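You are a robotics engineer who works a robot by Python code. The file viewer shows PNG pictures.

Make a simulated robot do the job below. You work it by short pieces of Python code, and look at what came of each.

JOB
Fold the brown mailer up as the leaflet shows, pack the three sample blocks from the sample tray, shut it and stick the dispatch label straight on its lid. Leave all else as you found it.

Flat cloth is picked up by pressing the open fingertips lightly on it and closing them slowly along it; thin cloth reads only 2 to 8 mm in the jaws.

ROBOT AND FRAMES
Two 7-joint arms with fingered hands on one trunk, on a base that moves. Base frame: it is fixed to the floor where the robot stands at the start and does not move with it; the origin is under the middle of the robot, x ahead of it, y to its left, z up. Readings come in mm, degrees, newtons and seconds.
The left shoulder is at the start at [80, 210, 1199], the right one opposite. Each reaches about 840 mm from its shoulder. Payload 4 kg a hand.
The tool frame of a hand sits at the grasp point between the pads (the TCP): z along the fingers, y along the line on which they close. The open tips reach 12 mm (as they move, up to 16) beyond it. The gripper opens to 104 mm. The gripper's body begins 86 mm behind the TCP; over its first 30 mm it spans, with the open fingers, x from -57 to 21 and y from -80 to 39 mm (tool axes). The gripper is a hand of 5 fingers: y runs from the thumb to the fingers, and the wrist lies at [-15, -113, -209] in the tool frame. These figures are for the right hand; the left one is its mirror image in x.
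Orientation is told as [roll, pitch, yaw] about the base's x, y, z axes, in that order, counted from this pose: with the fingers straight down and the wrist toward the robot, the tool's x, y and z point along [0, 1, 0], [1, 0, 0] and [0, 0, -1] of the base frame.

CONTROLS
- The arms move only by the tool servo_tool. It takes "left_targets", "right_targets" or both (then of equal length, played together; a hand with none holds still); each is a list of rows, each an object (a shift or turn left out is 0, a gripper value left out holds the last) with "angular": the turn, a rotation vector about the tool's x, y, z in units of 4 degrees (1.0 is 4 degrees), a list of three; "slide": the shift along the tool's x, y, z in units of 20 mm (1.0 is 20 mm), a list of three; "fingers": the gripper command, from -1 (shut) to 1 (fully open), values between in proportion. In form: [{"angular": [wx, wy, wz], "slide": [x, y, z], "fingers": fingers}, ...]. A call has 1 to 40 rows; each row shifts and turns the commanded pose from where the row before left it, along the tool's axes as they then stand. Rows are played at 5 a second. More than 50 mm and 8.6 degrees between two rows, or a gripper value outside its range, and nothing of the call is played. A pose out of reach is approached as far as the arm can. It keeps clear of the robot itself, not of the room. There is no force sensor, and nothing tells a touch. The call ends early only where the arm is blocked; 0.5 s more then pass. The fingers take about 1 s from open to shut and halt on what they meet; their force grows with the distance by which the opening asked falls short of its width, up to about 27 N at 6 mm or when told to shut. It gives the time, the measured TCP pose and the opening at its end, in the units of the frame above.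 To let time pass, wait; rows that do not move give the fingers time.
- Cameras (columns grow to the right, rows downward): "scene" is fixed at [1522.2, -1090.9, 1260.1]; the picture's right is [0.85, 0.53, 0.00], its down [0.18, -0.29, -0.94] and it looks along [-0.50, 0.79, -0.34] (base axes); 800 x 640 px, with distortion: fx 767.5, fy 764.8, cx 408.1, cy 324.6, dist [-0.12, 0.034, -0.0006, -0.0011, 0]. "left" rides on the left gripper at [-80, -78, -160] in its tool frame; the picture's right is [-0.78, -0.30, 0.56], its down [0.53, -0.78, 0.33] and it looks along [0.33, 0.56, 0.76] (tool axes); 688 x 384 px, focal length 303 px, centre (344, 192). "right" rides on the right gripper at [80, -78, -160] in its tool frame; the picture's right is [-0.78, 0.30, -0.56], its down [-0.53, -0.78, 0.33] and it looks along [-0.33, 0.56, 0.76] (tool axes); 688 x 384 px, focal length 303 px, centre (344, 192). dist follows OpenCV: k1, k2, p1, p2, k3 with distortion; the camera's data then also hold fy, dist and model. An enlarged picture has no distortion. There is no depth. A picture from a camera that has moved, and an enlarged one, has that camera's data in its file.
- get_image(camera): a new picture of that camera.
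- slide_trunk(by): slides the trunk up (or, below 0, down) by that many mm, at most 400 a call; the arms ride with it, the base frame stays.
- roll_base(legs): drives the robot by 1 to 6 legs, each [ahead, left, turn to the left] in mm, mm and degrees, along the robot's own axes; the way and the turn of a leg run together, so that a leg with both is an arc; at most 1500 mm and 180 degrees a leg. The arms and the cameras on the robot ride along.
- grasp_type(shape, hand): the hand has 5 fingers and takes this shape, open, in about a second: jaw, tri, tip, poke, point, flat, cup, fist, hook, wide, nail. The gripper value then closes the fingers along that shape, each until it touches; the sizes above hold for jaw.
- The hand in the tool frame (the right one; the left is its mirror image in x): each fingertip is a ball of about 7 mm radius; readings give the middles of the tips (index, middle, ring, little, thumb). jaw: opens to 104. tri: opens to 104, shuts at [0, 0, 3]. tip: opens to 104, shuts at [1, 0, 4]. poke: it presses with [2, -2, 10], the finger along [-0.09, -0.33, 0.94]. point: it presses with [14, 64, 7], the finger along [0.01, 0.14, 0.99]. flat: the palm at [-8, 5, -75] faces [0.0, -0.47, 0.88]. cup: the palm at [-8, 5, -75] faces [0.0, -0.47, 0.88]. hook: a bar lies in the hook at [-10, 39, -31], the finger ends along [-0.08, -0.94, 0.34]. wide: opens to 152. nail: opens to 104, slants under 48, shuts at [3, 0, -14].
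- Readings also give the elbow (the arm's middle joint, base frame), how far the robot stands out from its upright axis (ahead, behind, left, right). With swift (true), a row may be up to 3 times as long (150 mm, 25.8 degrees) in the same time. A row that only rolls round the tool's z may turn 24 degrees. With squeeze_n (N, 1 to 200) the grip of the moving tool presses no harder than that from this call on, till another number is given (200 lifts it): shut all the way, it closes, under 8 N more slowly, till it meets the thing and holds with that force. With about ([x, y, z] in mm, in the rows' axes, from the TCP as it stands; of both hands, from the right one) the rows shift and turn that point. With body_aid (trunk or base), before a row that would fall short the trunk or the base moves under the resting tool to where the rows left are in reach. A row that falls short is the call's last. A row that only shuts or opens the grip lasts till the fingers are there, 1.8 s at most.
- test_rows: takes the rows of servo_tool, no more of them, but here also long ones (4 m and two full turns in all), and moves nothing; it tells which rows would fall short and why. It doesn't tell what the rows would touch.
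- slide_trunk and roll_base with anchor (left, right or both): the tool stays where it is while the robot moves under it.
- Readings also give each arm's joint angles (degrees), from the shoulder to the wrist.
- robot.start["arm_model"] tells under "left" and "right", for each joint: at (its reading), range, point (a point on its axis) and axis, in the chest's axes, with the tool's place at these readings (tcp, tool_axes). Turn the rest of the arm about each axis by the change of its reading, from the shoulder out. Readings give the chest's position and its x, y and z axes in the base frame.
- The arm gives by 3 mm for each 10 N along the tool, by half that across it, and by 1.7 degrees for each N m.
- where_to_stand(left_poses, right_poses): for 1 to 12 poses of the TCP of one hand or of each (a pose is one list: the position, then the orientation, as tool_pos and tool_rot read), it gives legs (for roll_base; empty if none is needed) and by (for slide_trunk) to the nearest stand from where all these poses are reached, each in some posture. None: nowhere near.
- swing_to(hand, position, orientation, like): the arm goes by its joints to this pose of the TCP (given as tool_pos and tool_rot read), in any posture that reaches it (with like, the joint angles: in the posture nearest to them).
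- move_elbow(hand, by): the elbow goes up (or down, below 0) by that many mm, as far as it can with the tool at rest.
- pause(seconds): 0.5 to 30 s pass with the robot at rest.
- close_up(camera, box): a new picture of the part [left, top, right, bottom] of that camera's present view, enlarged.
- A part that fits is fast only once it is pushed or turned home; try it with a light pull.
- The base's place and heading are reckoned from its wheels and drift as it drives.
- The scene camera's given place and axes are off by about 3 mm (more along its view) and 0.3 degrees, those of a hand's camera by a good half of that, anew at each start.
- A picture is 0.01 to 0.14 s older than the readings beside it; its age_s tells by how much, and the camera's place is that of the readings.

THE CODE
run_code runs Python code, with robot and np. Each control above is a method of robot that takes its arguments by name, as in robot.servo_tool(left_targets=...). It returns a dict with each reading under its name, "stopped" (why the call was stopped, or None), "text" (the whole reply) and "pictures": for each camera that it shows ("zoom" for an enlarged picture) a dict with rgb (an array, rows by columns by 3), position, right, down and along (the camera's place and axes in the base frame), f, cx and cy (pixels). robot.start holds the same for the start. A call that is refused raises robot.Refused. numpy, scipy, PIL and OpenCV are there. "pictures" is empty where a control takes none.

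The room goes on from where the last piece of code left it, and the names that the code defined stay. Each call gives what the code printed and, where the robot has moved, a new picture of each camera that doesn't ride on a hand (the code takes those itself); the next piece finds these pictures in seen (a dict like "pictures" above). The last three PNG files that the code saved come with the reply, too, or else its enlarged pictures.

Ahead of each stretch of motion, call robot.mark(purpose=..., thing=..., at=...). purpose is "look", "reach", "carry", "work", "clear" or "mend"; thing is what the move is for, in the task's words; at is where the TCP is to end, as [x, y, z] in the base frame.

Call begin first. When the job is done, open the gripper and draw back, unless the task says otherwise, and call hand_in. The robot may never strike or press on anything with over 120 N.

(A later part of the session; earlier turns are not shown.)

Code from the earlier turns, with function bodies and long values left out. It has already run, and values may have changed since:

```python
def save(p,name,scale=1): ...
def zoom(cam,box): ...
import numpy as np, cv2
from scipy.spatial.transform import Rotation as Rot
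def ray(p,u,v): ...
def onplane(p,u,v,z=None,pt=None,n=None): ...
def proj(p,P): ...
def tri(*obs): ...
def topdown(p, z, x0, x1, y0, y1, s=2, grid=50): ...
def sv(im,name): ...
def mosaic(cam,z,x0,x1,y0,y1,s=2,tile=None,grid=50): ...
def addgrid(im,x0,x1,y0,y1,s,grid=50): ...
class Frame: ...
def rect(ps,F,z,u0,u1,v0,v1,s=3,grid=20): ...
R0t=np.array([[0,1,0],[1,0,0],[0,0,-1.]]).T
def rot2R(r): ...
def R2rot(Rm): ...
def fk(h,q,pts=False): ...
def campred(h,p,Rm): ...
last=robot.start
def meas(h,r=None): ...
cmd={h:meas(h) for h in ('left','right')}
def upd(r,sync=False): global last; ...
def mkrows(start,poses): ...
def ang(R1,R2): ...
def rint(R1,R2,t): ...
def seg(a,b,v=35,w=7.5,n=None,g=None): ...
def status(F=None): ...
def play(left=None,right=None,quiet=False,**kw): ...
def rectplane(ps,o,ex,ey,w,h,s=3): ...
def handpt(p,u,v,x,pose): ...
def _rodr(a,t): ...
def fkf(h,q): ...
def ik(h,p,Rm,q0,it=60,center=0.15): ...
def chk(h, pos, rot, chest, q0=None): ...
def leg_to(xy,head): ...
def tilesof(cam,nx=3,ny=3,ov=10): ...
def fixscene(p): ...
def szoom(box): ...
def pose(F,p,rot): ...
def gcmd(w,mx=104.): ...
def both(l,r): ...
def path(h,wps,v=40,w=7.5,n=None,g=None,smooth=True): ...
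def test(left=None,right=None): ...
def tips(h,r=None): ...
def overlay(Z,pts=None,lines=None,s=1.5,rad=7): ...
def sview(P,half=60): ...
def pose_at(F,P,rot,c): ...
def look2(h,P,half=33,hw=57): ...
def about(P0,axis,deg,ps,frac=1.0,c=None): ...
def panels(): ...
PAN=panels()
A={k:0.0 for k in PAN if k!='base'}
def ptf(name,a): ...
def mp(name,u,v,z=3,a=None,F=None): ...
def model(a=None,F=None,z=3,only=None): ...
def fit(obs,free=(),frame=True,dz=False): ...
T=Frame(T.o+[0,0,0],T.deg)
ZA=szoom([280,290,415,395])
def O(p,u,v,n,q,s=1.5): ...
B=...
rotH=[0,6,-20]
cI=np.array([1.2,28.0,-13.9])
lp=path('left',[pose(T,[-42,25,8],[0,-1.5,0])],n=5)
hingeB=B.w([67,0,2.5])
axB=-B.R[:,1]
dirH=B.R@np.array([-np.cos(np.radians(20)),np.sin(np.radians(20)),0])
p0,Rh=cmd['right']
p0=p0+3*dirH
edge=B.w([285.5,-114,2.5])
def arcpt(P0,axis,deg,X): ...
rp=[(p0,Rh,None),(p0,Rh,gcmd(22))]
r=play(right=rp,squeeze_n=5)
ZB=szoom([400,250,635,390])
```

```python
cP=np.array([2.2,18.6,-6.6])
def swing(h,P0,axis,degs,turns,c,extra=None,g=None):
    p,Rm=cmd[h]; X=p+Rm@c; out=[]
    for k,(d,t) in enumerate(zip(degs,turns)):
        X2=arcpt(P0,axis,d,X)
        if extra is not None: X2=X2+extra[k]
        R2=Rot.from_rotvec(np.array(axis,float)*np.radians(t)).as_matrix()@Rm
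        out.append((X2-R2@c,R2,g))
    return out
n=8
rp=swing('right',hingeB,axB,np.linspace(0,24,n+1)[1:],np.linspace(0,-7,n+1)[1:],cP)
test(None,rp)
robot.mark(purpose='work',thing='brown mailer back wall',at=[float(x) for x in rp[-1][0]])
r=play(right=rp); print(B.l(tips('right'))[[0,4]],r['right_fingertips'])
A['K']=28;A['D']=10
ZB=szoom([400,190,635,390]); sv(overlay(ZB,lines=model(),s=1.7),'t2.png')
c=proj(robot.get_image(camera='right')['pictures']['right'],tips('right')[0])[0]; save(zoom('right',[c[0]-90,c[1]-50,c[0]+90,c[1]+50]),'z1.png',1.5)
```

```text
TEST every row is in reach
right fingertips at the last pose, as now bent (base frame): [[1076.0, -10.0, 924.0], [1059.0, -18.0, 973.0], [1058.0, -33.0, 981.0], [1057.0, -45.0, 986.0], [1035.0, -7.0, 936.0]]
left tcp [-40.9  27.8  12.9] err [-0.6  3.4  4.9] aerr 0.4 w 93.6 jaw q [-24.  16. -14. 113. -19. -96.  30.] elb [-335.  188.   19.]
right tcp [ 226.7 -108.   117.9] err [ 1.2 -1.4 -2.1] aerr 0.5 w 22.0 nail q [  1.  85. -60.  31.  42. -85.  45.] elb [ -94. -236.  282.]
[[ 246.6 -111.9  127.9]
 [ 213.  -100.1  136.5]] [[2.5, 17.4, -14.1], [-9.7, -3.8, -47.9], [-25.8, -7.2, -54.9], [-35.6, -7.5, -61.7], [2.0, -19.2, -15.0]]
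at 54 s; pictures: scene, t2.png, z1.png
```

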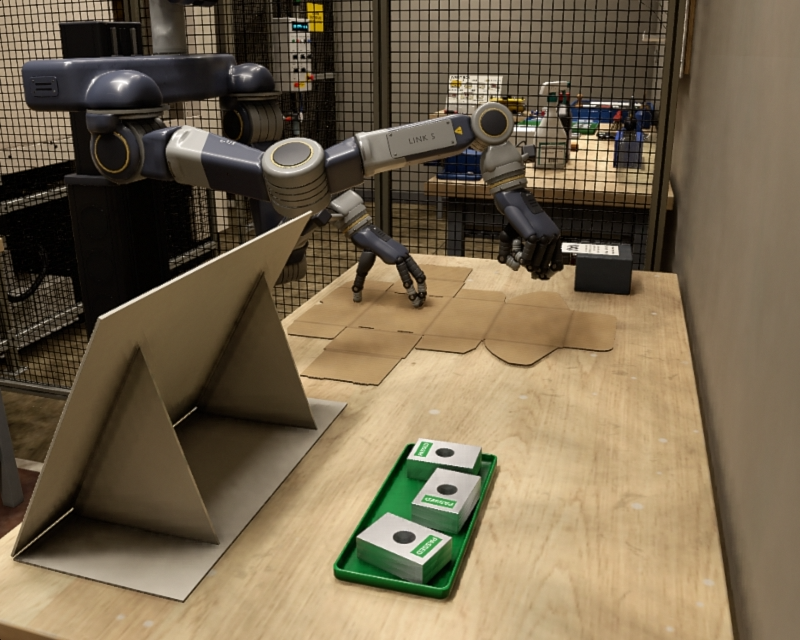

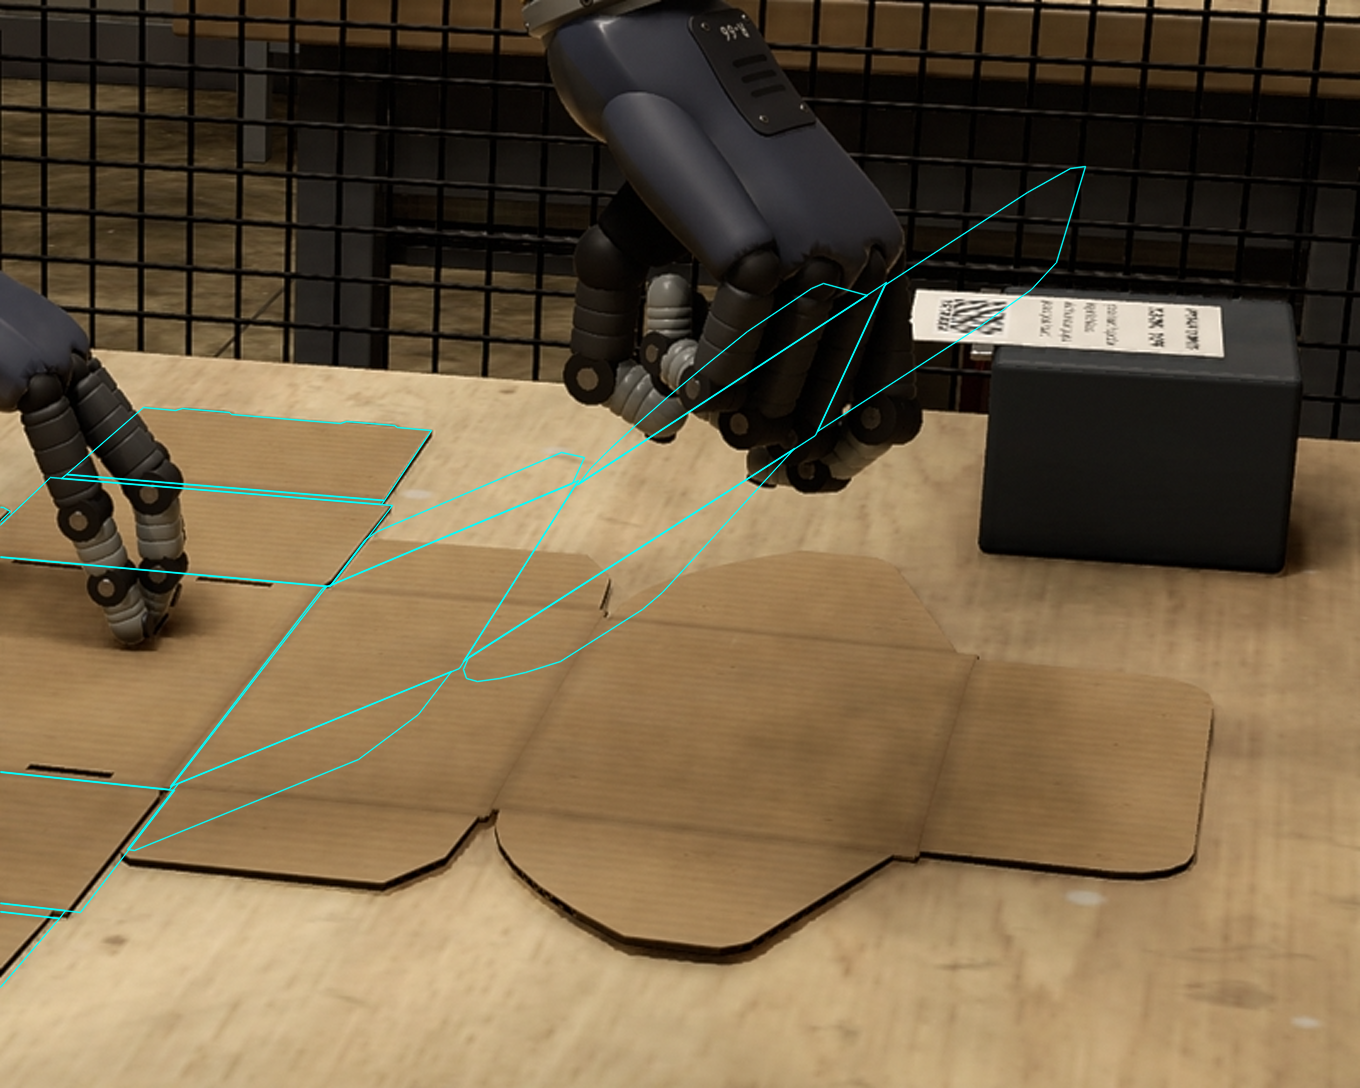

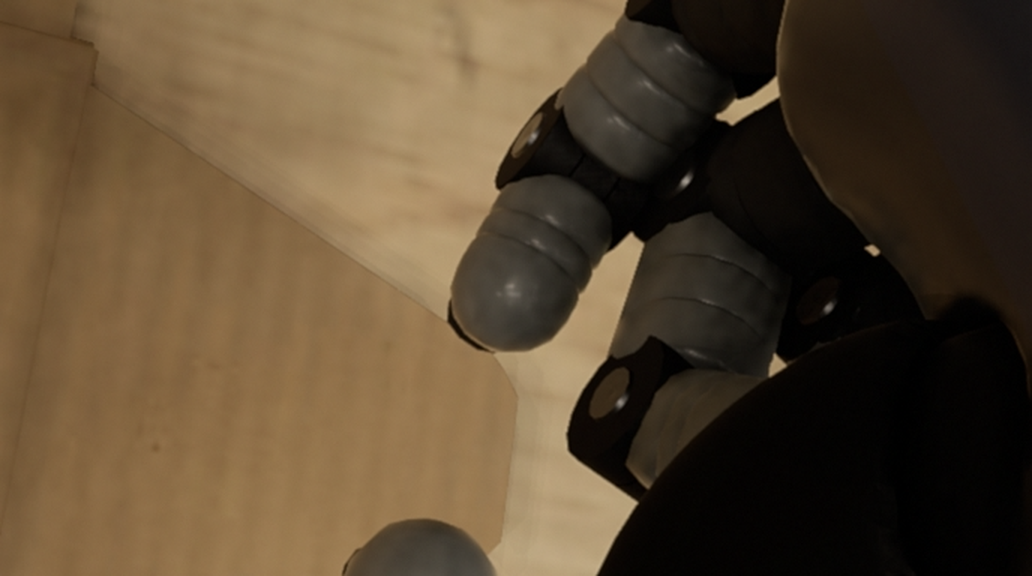

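```python
A['K']=0;A['D']=0
def sideview(h,x=1,y0=-75,y1=85,z0=-70,z1=20,s=6):
    p,Rm=meas(h); Z=sview(p+Rm@np.array([0,5,-25]),62)
    im=np.ascontiguousarray(rectplane([Z],p+Rm@np.array([x,y0,z0]),Rm[:,1],Rm[:,2],y1-y0,z1-z0,s))
    for y in range(y0+5,y1,10):
        for z in range(z0,z1,10): cv2.drawMarker(im,((y-y0)*s,(z-z0)*s),(0,0,255) if y and z else (255,0,0),cv2.MARKER_CROSS,5,1)
    return im
rotH=[0,6,-20]
robot.mark(purpose='mend',thing='brown mailer back wall',at=[float(x) for x in B.w([240,-108,25])])
ims=[]
for w,P in ((60,[232,-108,85]),(78,[236,-108,55])):
    r=play(right=path('right',[pose(B,P,rotH)],n=3,g=gcmd(w)),squeeze_n=200,quiet=True); print(w,r['right_grip_width'],np.array(r['right_fingertips'])[[0,4]].tolist()); ims.append(sideview('right'))
sv(np.vstack(ims),'t1.png')
ZA=szoom([280,290,415,395]); ZB=szoom([400,280,635,400])
sv(overlay(ZA,lines=model()),'t2.png'); sv(overlay(ZB,lines=model()),'t3.png')
```

```text
60 60.1 [[0.5, 36.6, -4.9], [-0.3, -38.5, -5.3]]
78 76.1 [[1.0, 45.6, 3.2], [-0.1, -46.8, 3.3]]
at 60 s; pictures: scene, t1.png, t2.png, t3.png
```

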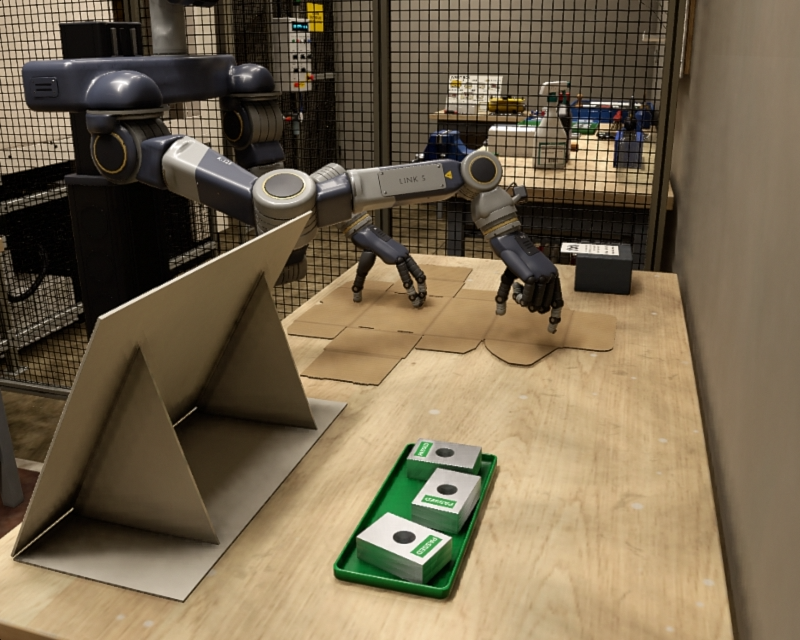

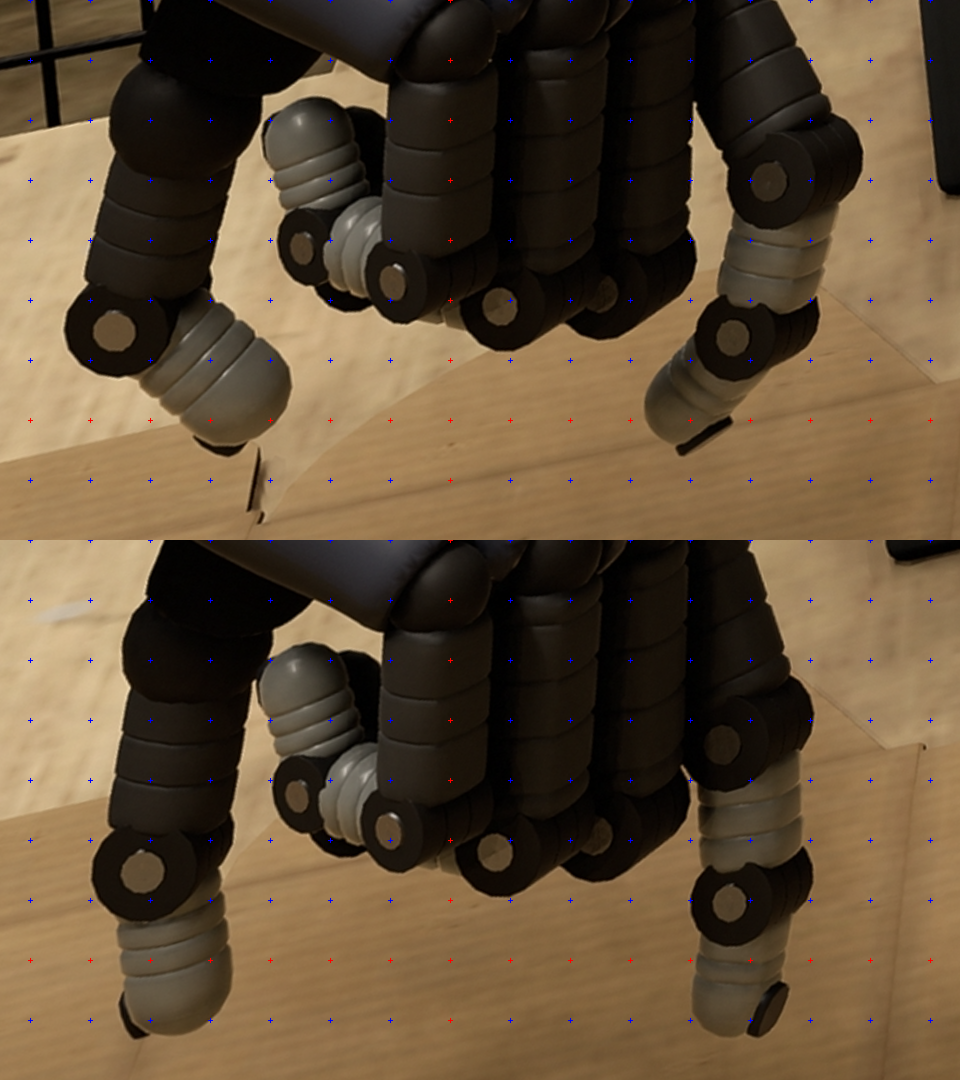

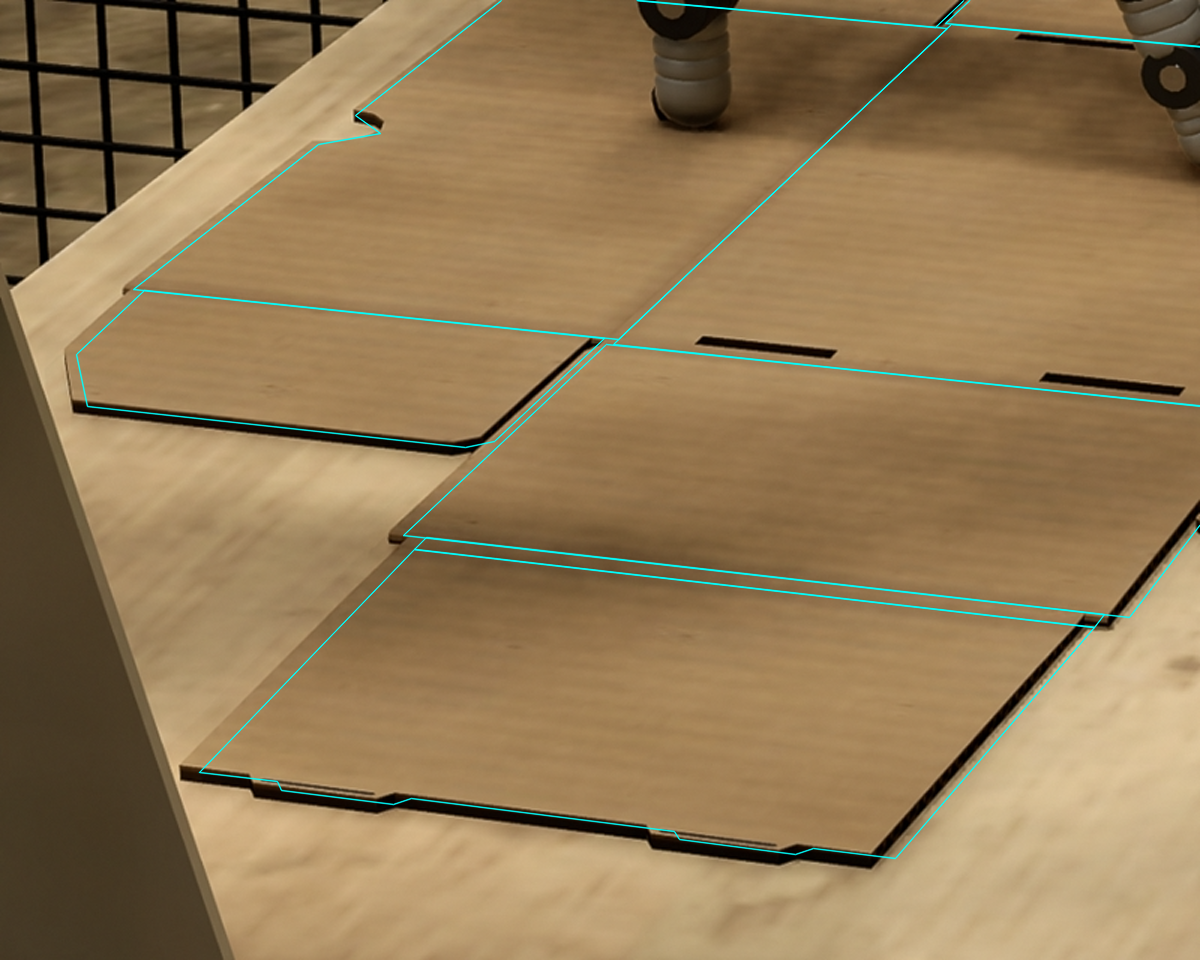

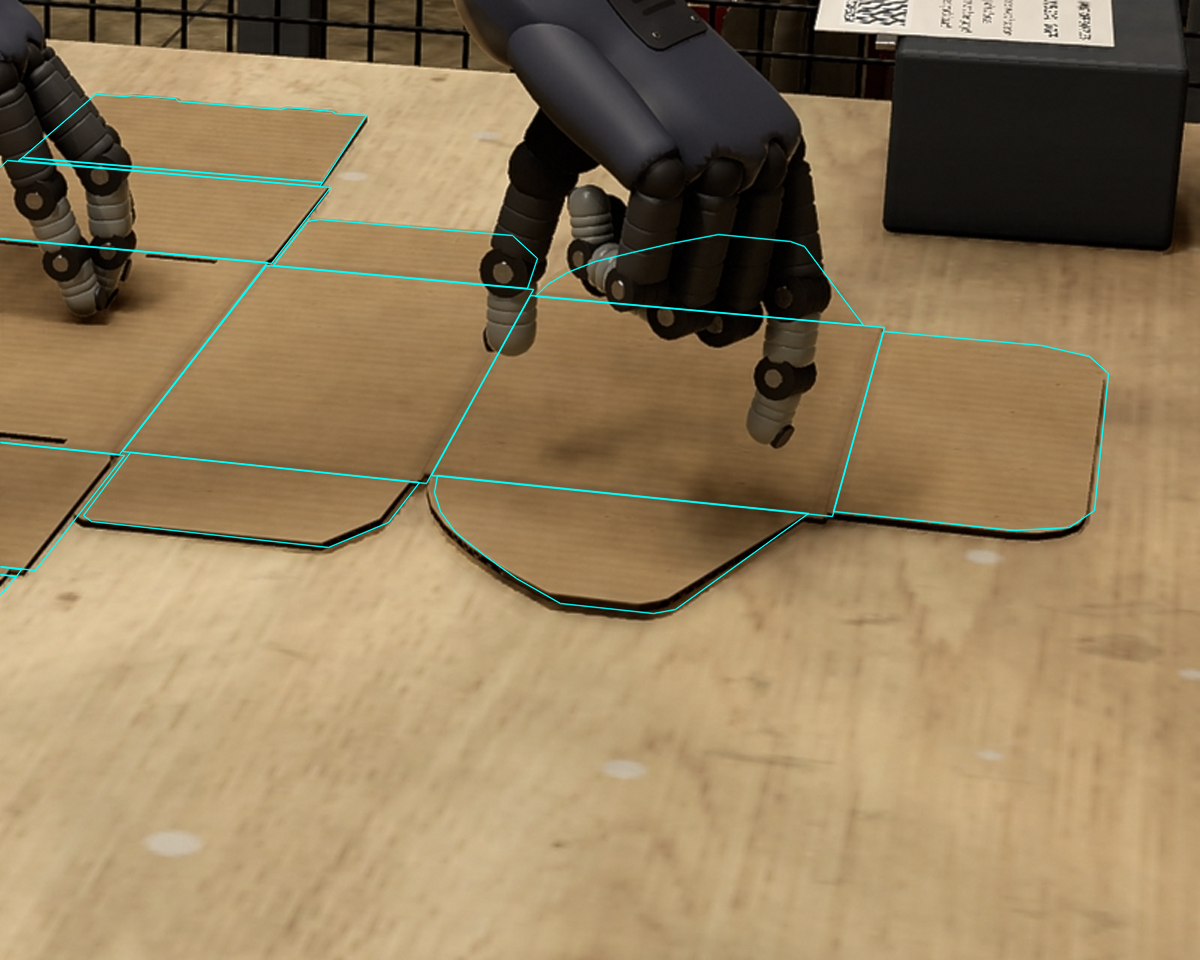

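```python
B,_=fit([O(ZA,181,767,'Ir',(-61,-319.5,3)),O(ZA,872,854,'Ir',(61,-319.5,3)),O(ZA,124,291,'F',(-170,-104.5,3)),O(ZB,367,117,'Il',(61,319.5,3)),O(ZB,826,515,'D',(300,-98,3))])
rotH=[0,4.5,-20]; cO=np.array([0.8,48.6,3.1])
rp=path('right',[pose_at(B,[293,-126,22],rotH,cO),pose_at(B,[294,-126,11],rotH,cO),pose_at(B,[293,-125.5,7],rotH,cO)],n=5,v=10,g=gcmd(84))
test(None,rp)
r=play(right=rp); print(B.l(tips('right'))[[0,4]],r['right_fingertips'])
Zr=look2('right',tips('right')[0],33)
```

```text
fit [-3.2  0.5  0. ] turn -0.70 {} res [0.2 0.6 1.  0.6 1.2]
TEST every row is in reach
right fingertips at the last pose, as now bent (base frame): [[1116.0, -12.0, 803.0], [1070.0, -18.0, 857.0], [1066.0, -34.0, 866.0], [1065.0, -45.0, 873.0], [1024.0, -6.0, 811.0]]
left tcp [-39.6  27.1  13. ] err [-0.6  3.1  5. ] aerr 0.2 w 93.8 jaw q [-24.  16. -13. 112. -19. -96.  30.] elb [-335.  185.   21.]
right tcp [ 248.1 -110.7   15.8] err [ 0.7 -0.9  1.9] aerr 1.0 w 81.9 nail q [  4.  74. -66.  36.  35. -69.  54.] elb [-108. -252.  222.]
[[ 293.3 -128.6    8.3]
 [ 201.7  -94.4   16.3]] [[-1.1, 49.0, 4.4], [-9.4, -4.5, -46.9], [-25.8, -7.2, -54.9], [-35.6, -7.5, -61.7], [-0.9, -49.1, 2.6]]
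at 66 s; pictures: scene, t1.png, z1.png
```

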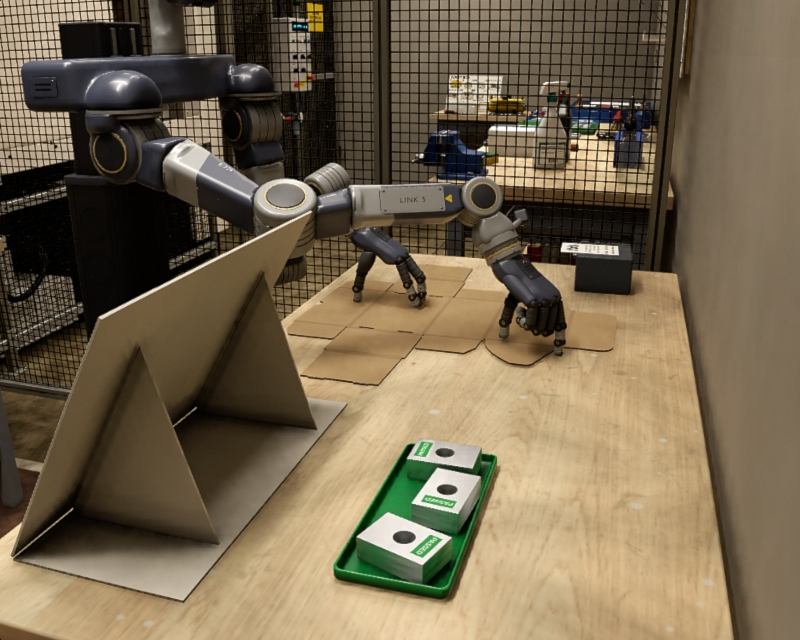

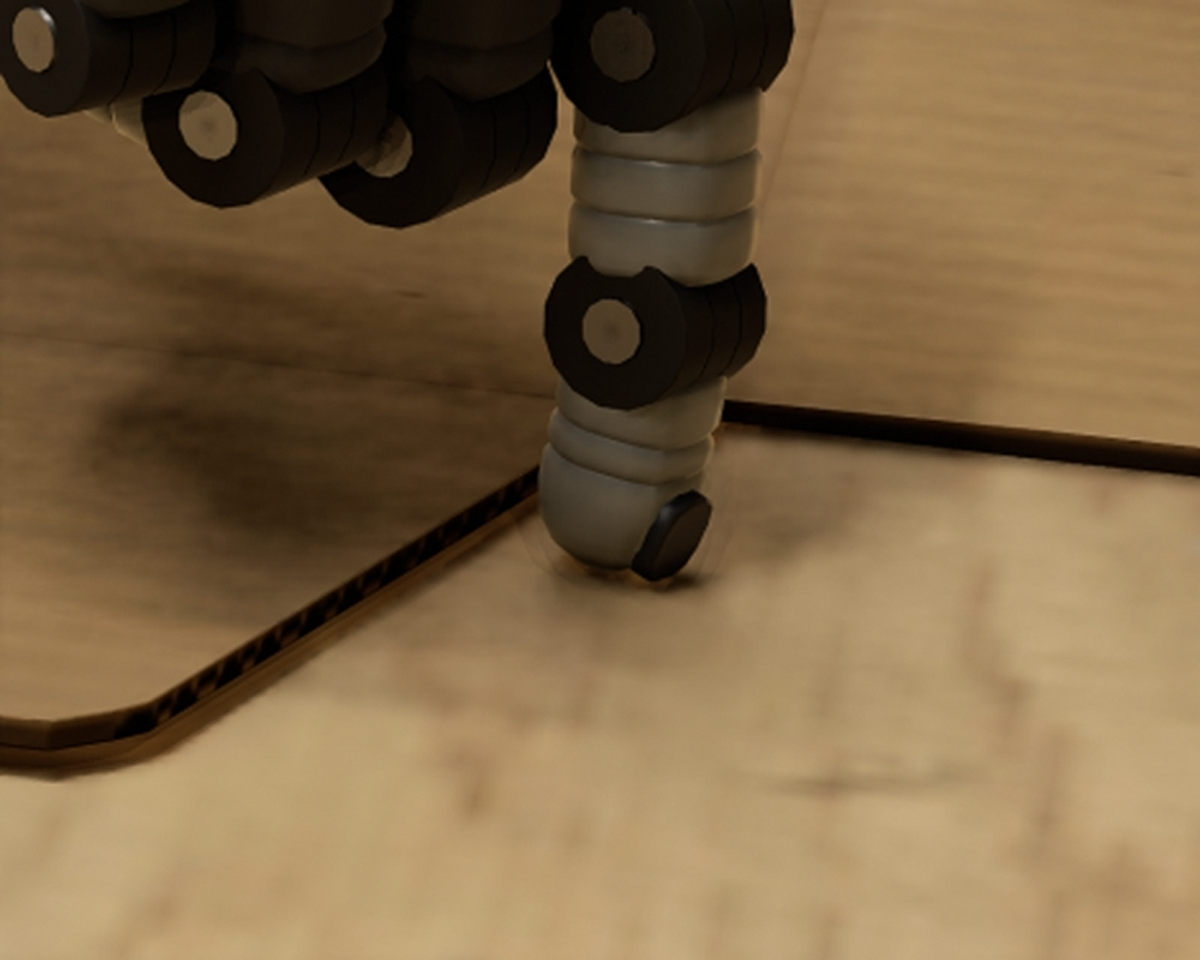

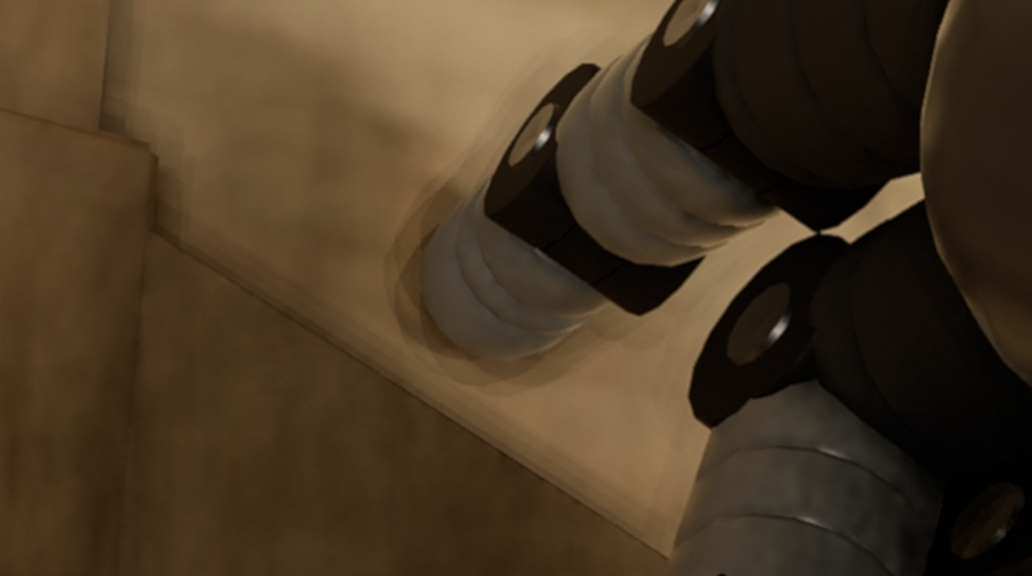

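```python
Wt=[42,48,54,60,66,72,77,84]
Yc=[28,31,33.7,36.6,40,43.3,46,49]; Zc=[-13.7,-13.5,-9.5,-4.9,-0.5,2.8,3.2,3.2]; Ro=[78,78,63,45,24,3,0,0]
def icon(w,rad=6.2,a0=27):
    a=np.radians(a0-np.interp(w,Wt,Ro)); return np.array([0.8,np.interp(w,Wt,Yc)-rad*np.cos(a),np.interp(w,Wt,Zc)+rad*np.sin(a)])
hingeB=B.w([67,0,2.5]); axB=-B.R[:,1]
dirH=B.R@np.array([-np.cos(np.radians(20)),np.sin(np.radians(20)),0])
p0,Rh=cmd['right']; p0=p0+3.5*dirH+[0,0,1.2]
X0=p0+Rh@icon(79); rad=(B.l(X0)[0]-67)
rp=[(p0,Rh,gcmd(77)),(p0,Rh,gcmd(72))]
for k,(wc,wa,lift) in enumerate([(68,74,0),(64,70,0),(60,66,0),(56,62,0.5),(52,58,3),(48,54,8),(44,50,14),(40,46,21)]):
    h=(Rh@(icon(wa)-icon(79)))[2]+lift; th=np.degrees(np.arcsin(max(h,0)/rad))
    X=arcpt(hingeB,axB,th,X0)+dirH*0.6*(k+1)
    rp.append((X-Rh@icon(wa),Rh,gcmd(wc)))
for k,(dth,adv) in enumerate([(1.5,2),(3,5),(4.5,8),(6,11)]):
    X2=arcpt(hingeB,axB,dth,X+dirH*adv); rp.append((X2-Rh@icon(44),Rh,None))
print(th,[B.l(q[0]).round(1).tolist() for q in rp])
test(None,rp)
robot.mark(purpose='work',thing='brown mailer back wall',at=[float(x) for x in rp[-1][0]])
r=play(right=rp,squeeze_n=8); print(B.l(tips('right'))[[0,4]],r['right_fingertips'])
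Zr=look2('right',tips('right')[0],60,90)
```

```text
12.455458183204446 [[244.1, -108.6, 15.1], [244.1, -108.6, 15.1], [245.9, -109.2, 15.1], [247.5, -109.8, 15.1], [248.8, -110.4, 15.1], [249.7, -110.8, 15.6], [249.7, -111.0, 18.1], [248.9, -111.1, 23.1], [247.5, -111.2, 29.1], [246.3, -111.5, 36.0], [244.0, -111.1, 41.2], [239.6, -110.1, 46.3], [235.2, -109.1, 51.2], [230.6, -108.0, 56.0]]
TEST every row is in reach
right fingertips at the last pose, as now bent (base frame): [[1102.0, -15.0, 845.0], [1053.0, -21.0, 900.0], [1050.0, -37.0, 908.0], [1048.0, -48.0, 915.0], [1004.0, -9.0, 853.0]]
left tcp [-39.9  26.7  13.3] err [-0.8  2.6  5.3] aerr 0.3 w 94.2 jaw q [-24.  16. -14. 113. -19. -96.  31.] elb [-338.  184.   19.]
right tcp [ 230.6 -109.7   54.8] err [-0.  -1.7 -1.2] aerr 0.3 w 39.7 nail q [  8.  76. -66.  45.  36. -76.  56.] elb [-105. -268.  235.]
[[ 257.6 -118.6   66.1]
 [ 205.7  -99.5   71.9]] [[1.0, 27.5, -13.4], [-9.4, -4.5, -46.9], [-25.3, -7.6, -56.2], [-35.6, -7.5, -61.7], [0.9, -28.1, -15.0]]
at 75 s; pictures: scene, t1.png, z1.png
```

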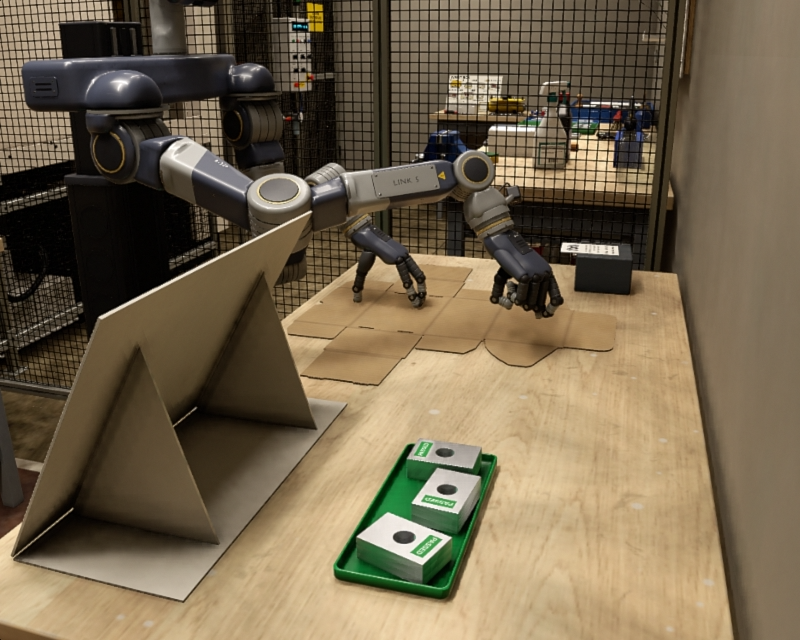

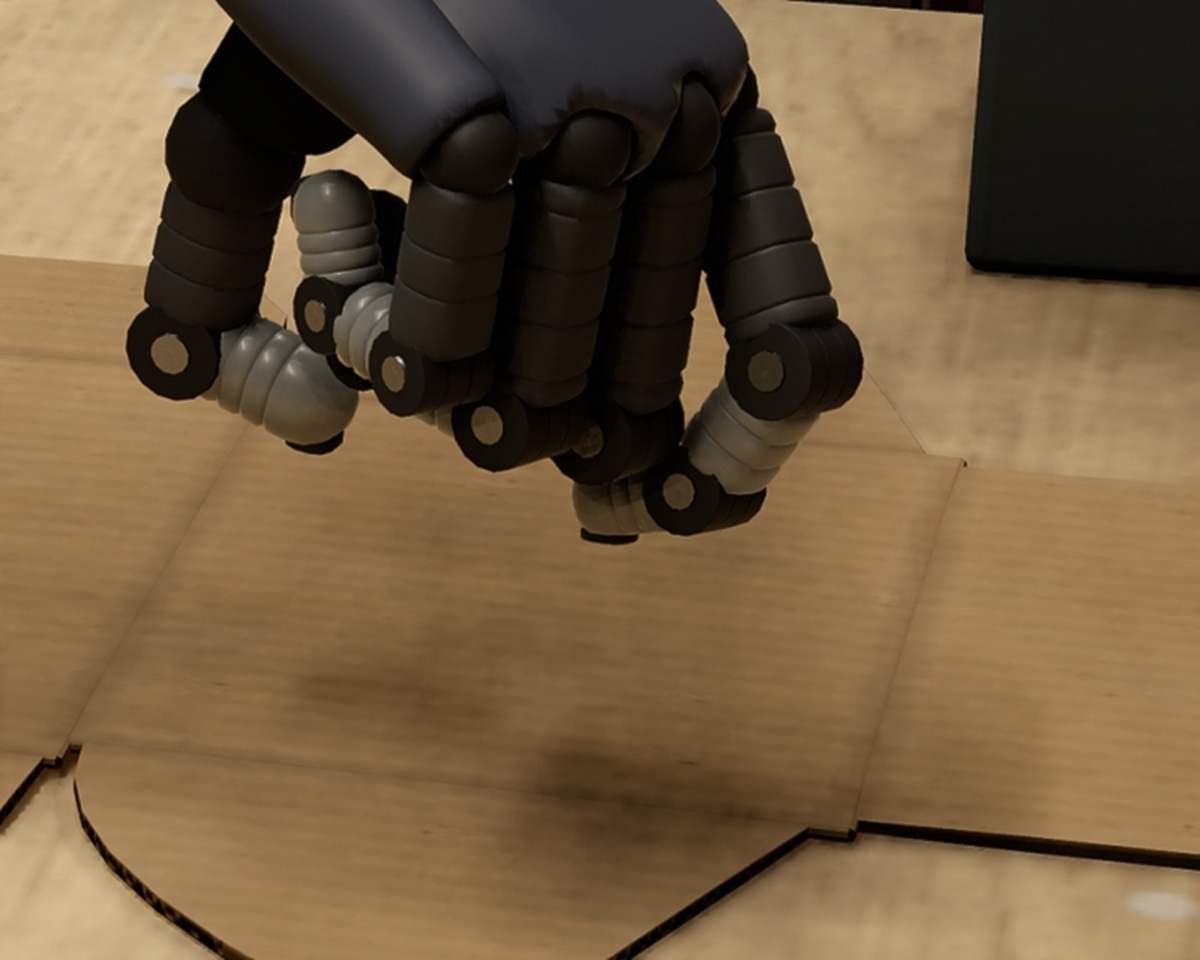

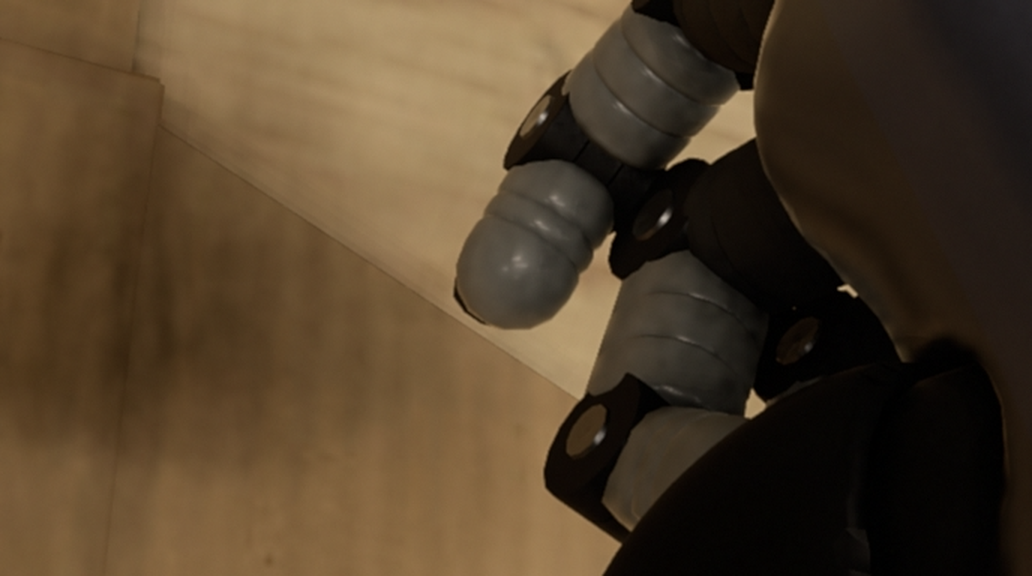

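```python
robot.mark(purpose='clear',thing='brown mailer',at=[float(x) for x in meas('right')[0]+[0,0,110]])
c0={h:cmd[h] for h in cmd}; ch0=np.array(last['chest position'])
r=upd(robot.slide_trunk(by=110)); print(np.array(r['chest position'])-ch0)
for h in cmd: cmd[h]=(c0[h][0]+[0,0,110],c0[h][1])
status()
ZA=szoom([280,290,415,395]); ZB=szoom([400,280,635,400])
sv(overlay(ZA,lines=model()),'t2.png'); sv(overlay(ZB,lines=model()),'t3.png')
```

```text
[  1.5   2.1 111.9]
left tcp [-42.   26.9 117.7] err [-2.9  2.8 -0.3] aerr 0.2 w 101.9 jaw q [-24.  15. -14. 112. -19. -95.  31.] elb [-338.  182.  131.]
right tcp [ 232.3 -109.8  163. ] err [ 1.7 -1.8 -3. ] aerr 0.3 w 40.7 nail q [  8.  76. -67.  45.  37. -76.  56.] elb [-107. -269.  340.]
at 77 s; pictures: scene, t2.png, t3.png
```

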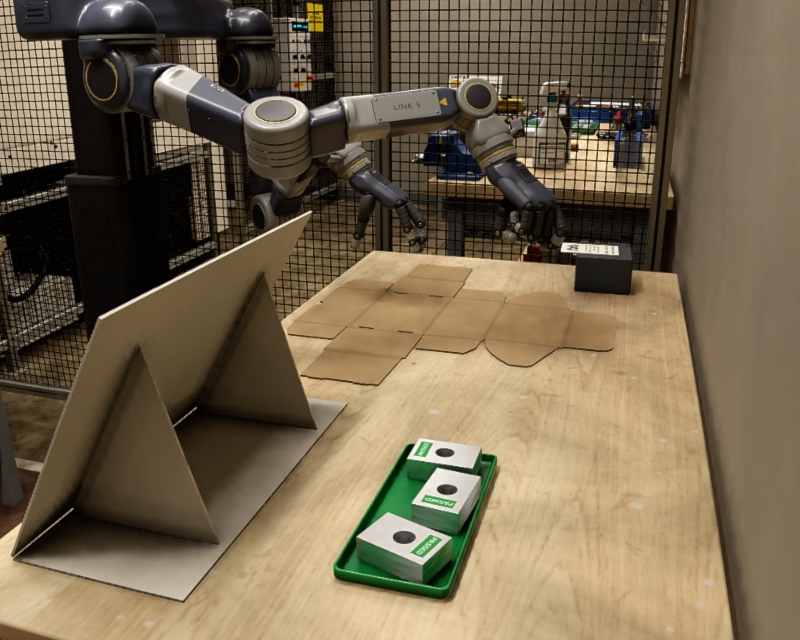

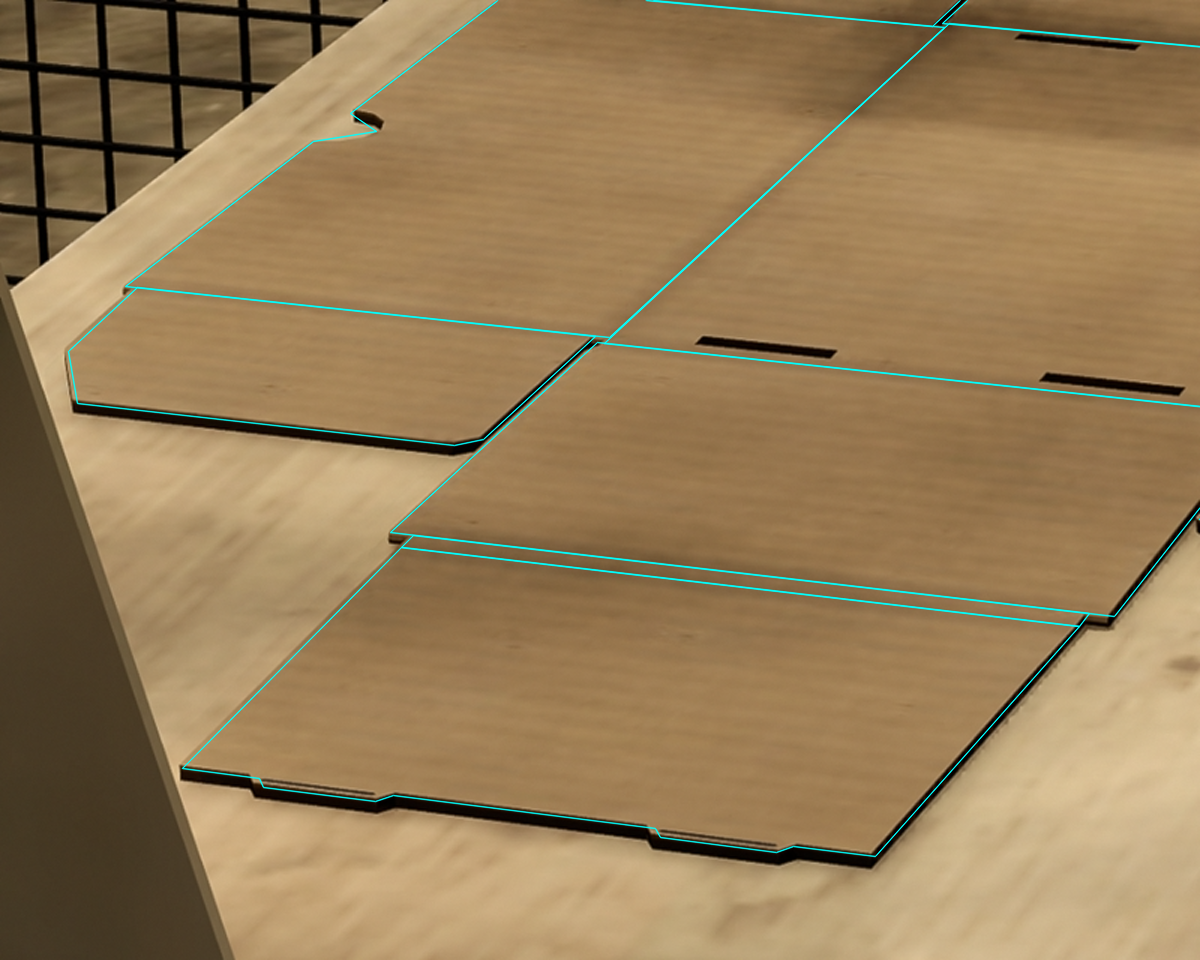

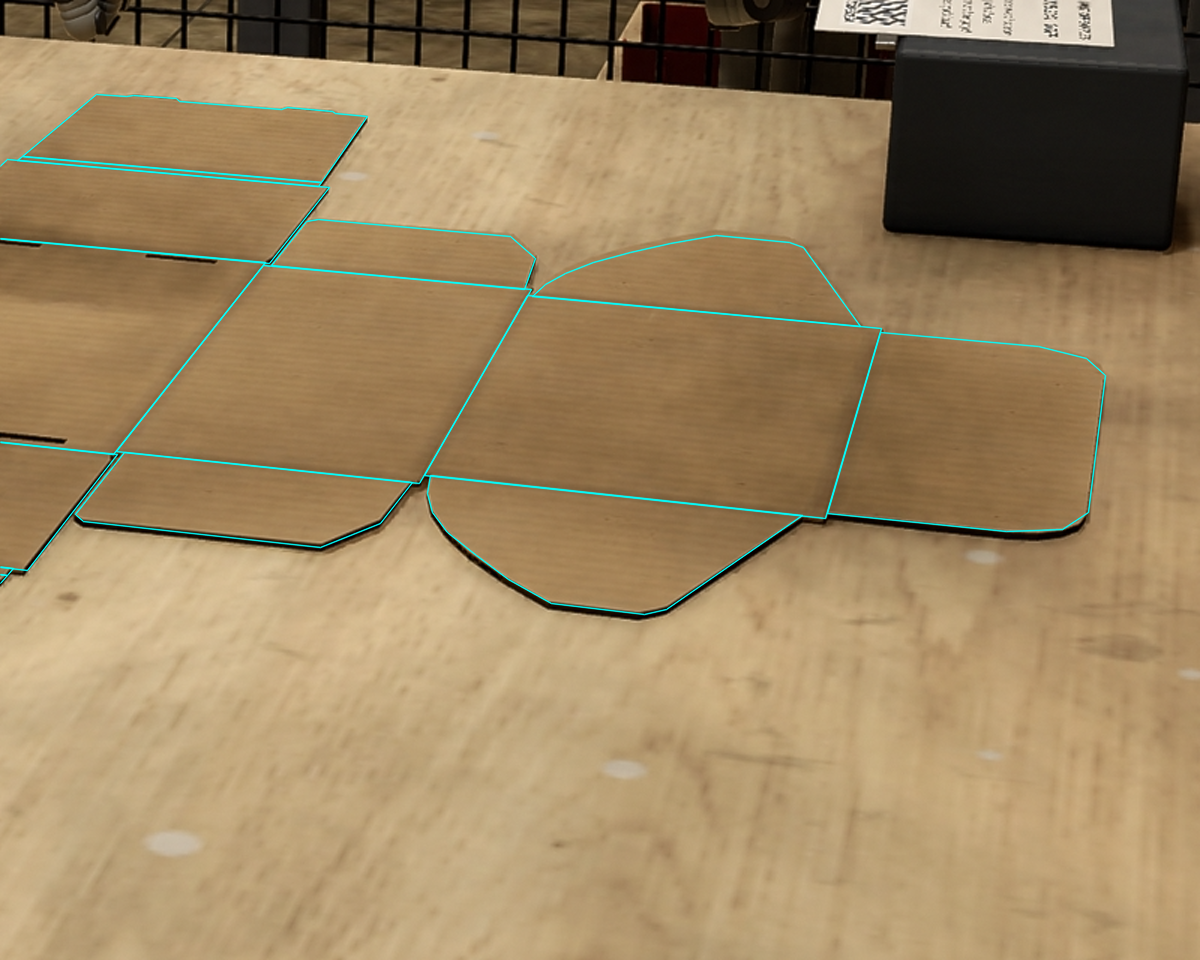

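```python
def hand_spheres(h,shape='jaw',w=104):
    S=[]
    for x in (-38,-15,6):
        for y,z in ((-35,-118),(-10,-104),(12,-92),(27,-85)):
            S.append((x,y-(8 if (x==-38 and y>10) else 0),z,17))
    S+=[(-15,-66,-146,41),(-15,-90,-178,38),(-15,-113,-209,52),(80,-85,-170,24),(45,-82,-166,10),(5,-33,-88,14),(4,-37,-68,15)]
    t=w/2+7
    def chain(pts,r0,r1):
        pts=np.array(pts,float)
        for i in range(len(pts)-1):
            for s in (0,0.5): 
                f=(i+s)/(len(pts)-1); S.append((*(pts[i]+(pts[i+1]-pts[i])*s),r0+(r1-r0)*f))
        S.append((*pts[-1],r1))
    curl=[[(-8,34,-81),(-9,32,-29),(-9,4,-28),(-9,-4,-46)],[(-27,30,-82),(-26,24,-34),(-25,-1,-36),(-25,-7,-55)],[(-45,20,-84),(-41,16,-44),(-38,-3,-44),(-37,-7,-60)]]
    if shape in('jaw','wide'):
        f=min(w/104,1.5)
        chain([(3,-41,-50),(1,-22-31*f,-14-3*f),(0,-t-1,2.5)],11,8.3)
        chain([(13,31,-79),(10,34+9*f,-35),(8,20+32*f,-10-2*f),(6,t,3)],9.5,6.5)
        chain([(-8,36,-81),(-10,42+22*f,-33-8*f),(-10,22+42*f,-9-3*f),(-11,t,4)],9.5,7)
        chain([(-27,32,-82),(-28,36+20*f,-36-6*f),(-28,20+40*f,-12-4*f),(-28,t+1,0)],9.5,7)
        chain([(-45,22,-84),(-44,26+16*f,-46-4*f),(-43,18+33*f,-27-6*f),(-42,t+1,-12-7*f)],8.5,6)
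    elif shape=='nail':
        z=np.interp(w,Wt,Zc); a=np.radians(np.interp(w,Wt,Ro))
        chain([(3,-41,-50),(1,-t-22*np.sin(a),z-22*np.cos(a)),(0,-t,z)],11,8.3)
        d=(1,t+18*np.sin(a),z-18*np.cos(a)); chain([(13,31,-79),(6,d[1]+12*np.sin(a),d[2]-24),d,(1,t,z)],9.5,6.2)
        for c in curl: chain(c,9.5,6.5)
    elif shape=='tip':
        f=w/104
        chain([(3,-41,-50),(1,-22-31*f,-14-3*f),(0,-t-1,2.5)],11,8.3); chain([(13,31,-79),(8,34+9*f,-35),(4,20+32*f,-10-2*f),(1,t,3)],9.5,6.5)
        for c in curl: chain(c,9.5,6.5)
    S=np.array(S,float)
    if h=='left': S[:,0]*=-1
    return S
def wsph(S,ps): return ps[0]+S[:,:3]@ps[1].T, S[:,3]
def hh(pl,SL,pr,SR):
    a,ra=wsph(SL,pl); b,rb=wsph(SR,pr); D=np.linalg.norm(a[:,None]-b[None],axis=-1)-ra[:,None]-rb[None]; i,j=np.unravel_index(D.argmin(),D.shape); return D.min(),SL[i,:3],SR[j,:3]
def pdist(X,name,a=None,F=None):
    Rm,t=ptf(name,a or A); Q=((F or B).l(X)-t)@Rm; poly=np.array(PAN[name][3],np.float32).reshape(-1,1,2)
    d2=np.array([max(0,-cv2.pointPolygonTest(poly,(float(q[0]),float(q[1])),True)) for q in Q]); return np.hypot(d2,np.maximum(np.abs(Q[:,2]-1.5)-1.5,0))
def hp(ps,S,a=None,F=None,names=None,lim=8):
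    X,r_=wsph(S,ps); out={}
    for n in (names or PAN):
        d=pdist(X,n,a,F)-r_
        if d.min()<lim: out[n]=(round(float(d.min()),1),S[d.argmin(),:3].round().astype(int).tolist())
    return out
def Rw(F,*seq):
    """turns about the frame's axes, applied in order to the fingers-down pose"""
    Rm=R0t
    for ax,d in seq: Rm=Rot.from_euler(ax,d,degrees=True).as_matrix()@Rm
    return F.R@Rm
RLh=Rw(B,('y',-1.3),('z',-90),('y',8))
cT=np.array([0.9,-28.5,-15.2]); rotF=[0,-5,12]
lp=path('left',[(B.w([14,52,45]),Rw(B,('z',-82),('y',6))),(B.w([18,55,22]),RLh)],n=13)
rp=path('right',[pose(B,[-60,-130,90],[0,-2,0]),pose_at(B,[-183,-68,24],rotF,cT)],n=13,g=gcmd(44))
SL=hand_spheres('left'); SR=hand_spheres('right','nail',44)
print([round(hh(a,SL,b,SR)[0]) for a,b in zip(lp,rp)])
test(lp,rp)
robot.mark(purpose='reach',thing='brown mailer front wall',at=[float(x) for x in rp[-1][0]])
r=play(lp,rp,squeeze_n=200); print(B.l(tips('right'))[[0,4]],r['right_fingertips']); print(B.l(tips('left')))
L5=robot.get_image(camera='left')['pictures']['left']; R5=robot.get_image(camera='right')['pictures']['right']
sv(overlay(L5,lines=model(),s=2),'l.png'); sv(overlay(R5,lines=model(),s=2),'r.png')
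```

```text
[158, 132, 114, 97, 80, 65, 56, 70, 100, 101, 95, 98, 110]
TEST every row is in reach
left fingertips at the last pose, as now bent (base frame): [[811.0, 31.0, 821.0], [828.0, 34.0, 818.0], [845.0, 38.0, 819.0], [860.0, 47.0, 836.0], [784.0, 146.0, 818.0]]
right fingertips at the last pose, as now bent (base frame): [[696.0, -62.0, 823.0], [670.0, -88.0, 854.0], [674.0, -104.0, 861.0], [679.0, -115.0, 868.0], [647.0, -89.0, 820.0]]
left tcp [15.6 56.7 24.6] err [-2.4  1.7  2.6] aerr 0.1 w 101.9 jaw q [  0.  35.  -8.  62.  44. -98. -76.] elb [-235.  207.  173.]
right tcp [-153.2  -64.4    8.2] err [ 0.6 -1.6 -3.1] aerr 0.3 w 44.8 nail q [  62.   41. -140.  119.  -16.  -76.   80.] elb [-300. -403.  212.]
[[-126.6  -57.6   24.5]
 [-183.6  -69.7   21.3]] [[1.2, 28.7, -13.9], [-9.4, -4.5, -46.9], [-24.8, -6.8, -54.6], [-37.0, -8.1, -62.1], [0.9, -29.7, -15.7]]
[[  9.1  -1.2  24.5]
 [ 25.9  -2.2  20.3]
 [ 44.1  -3.3  22.2]
 [ 60.4   0.3  39.3]
 [ 15.3 116.8  21.6]]
at 80 s; pictures: scene, l.png, r.png
```

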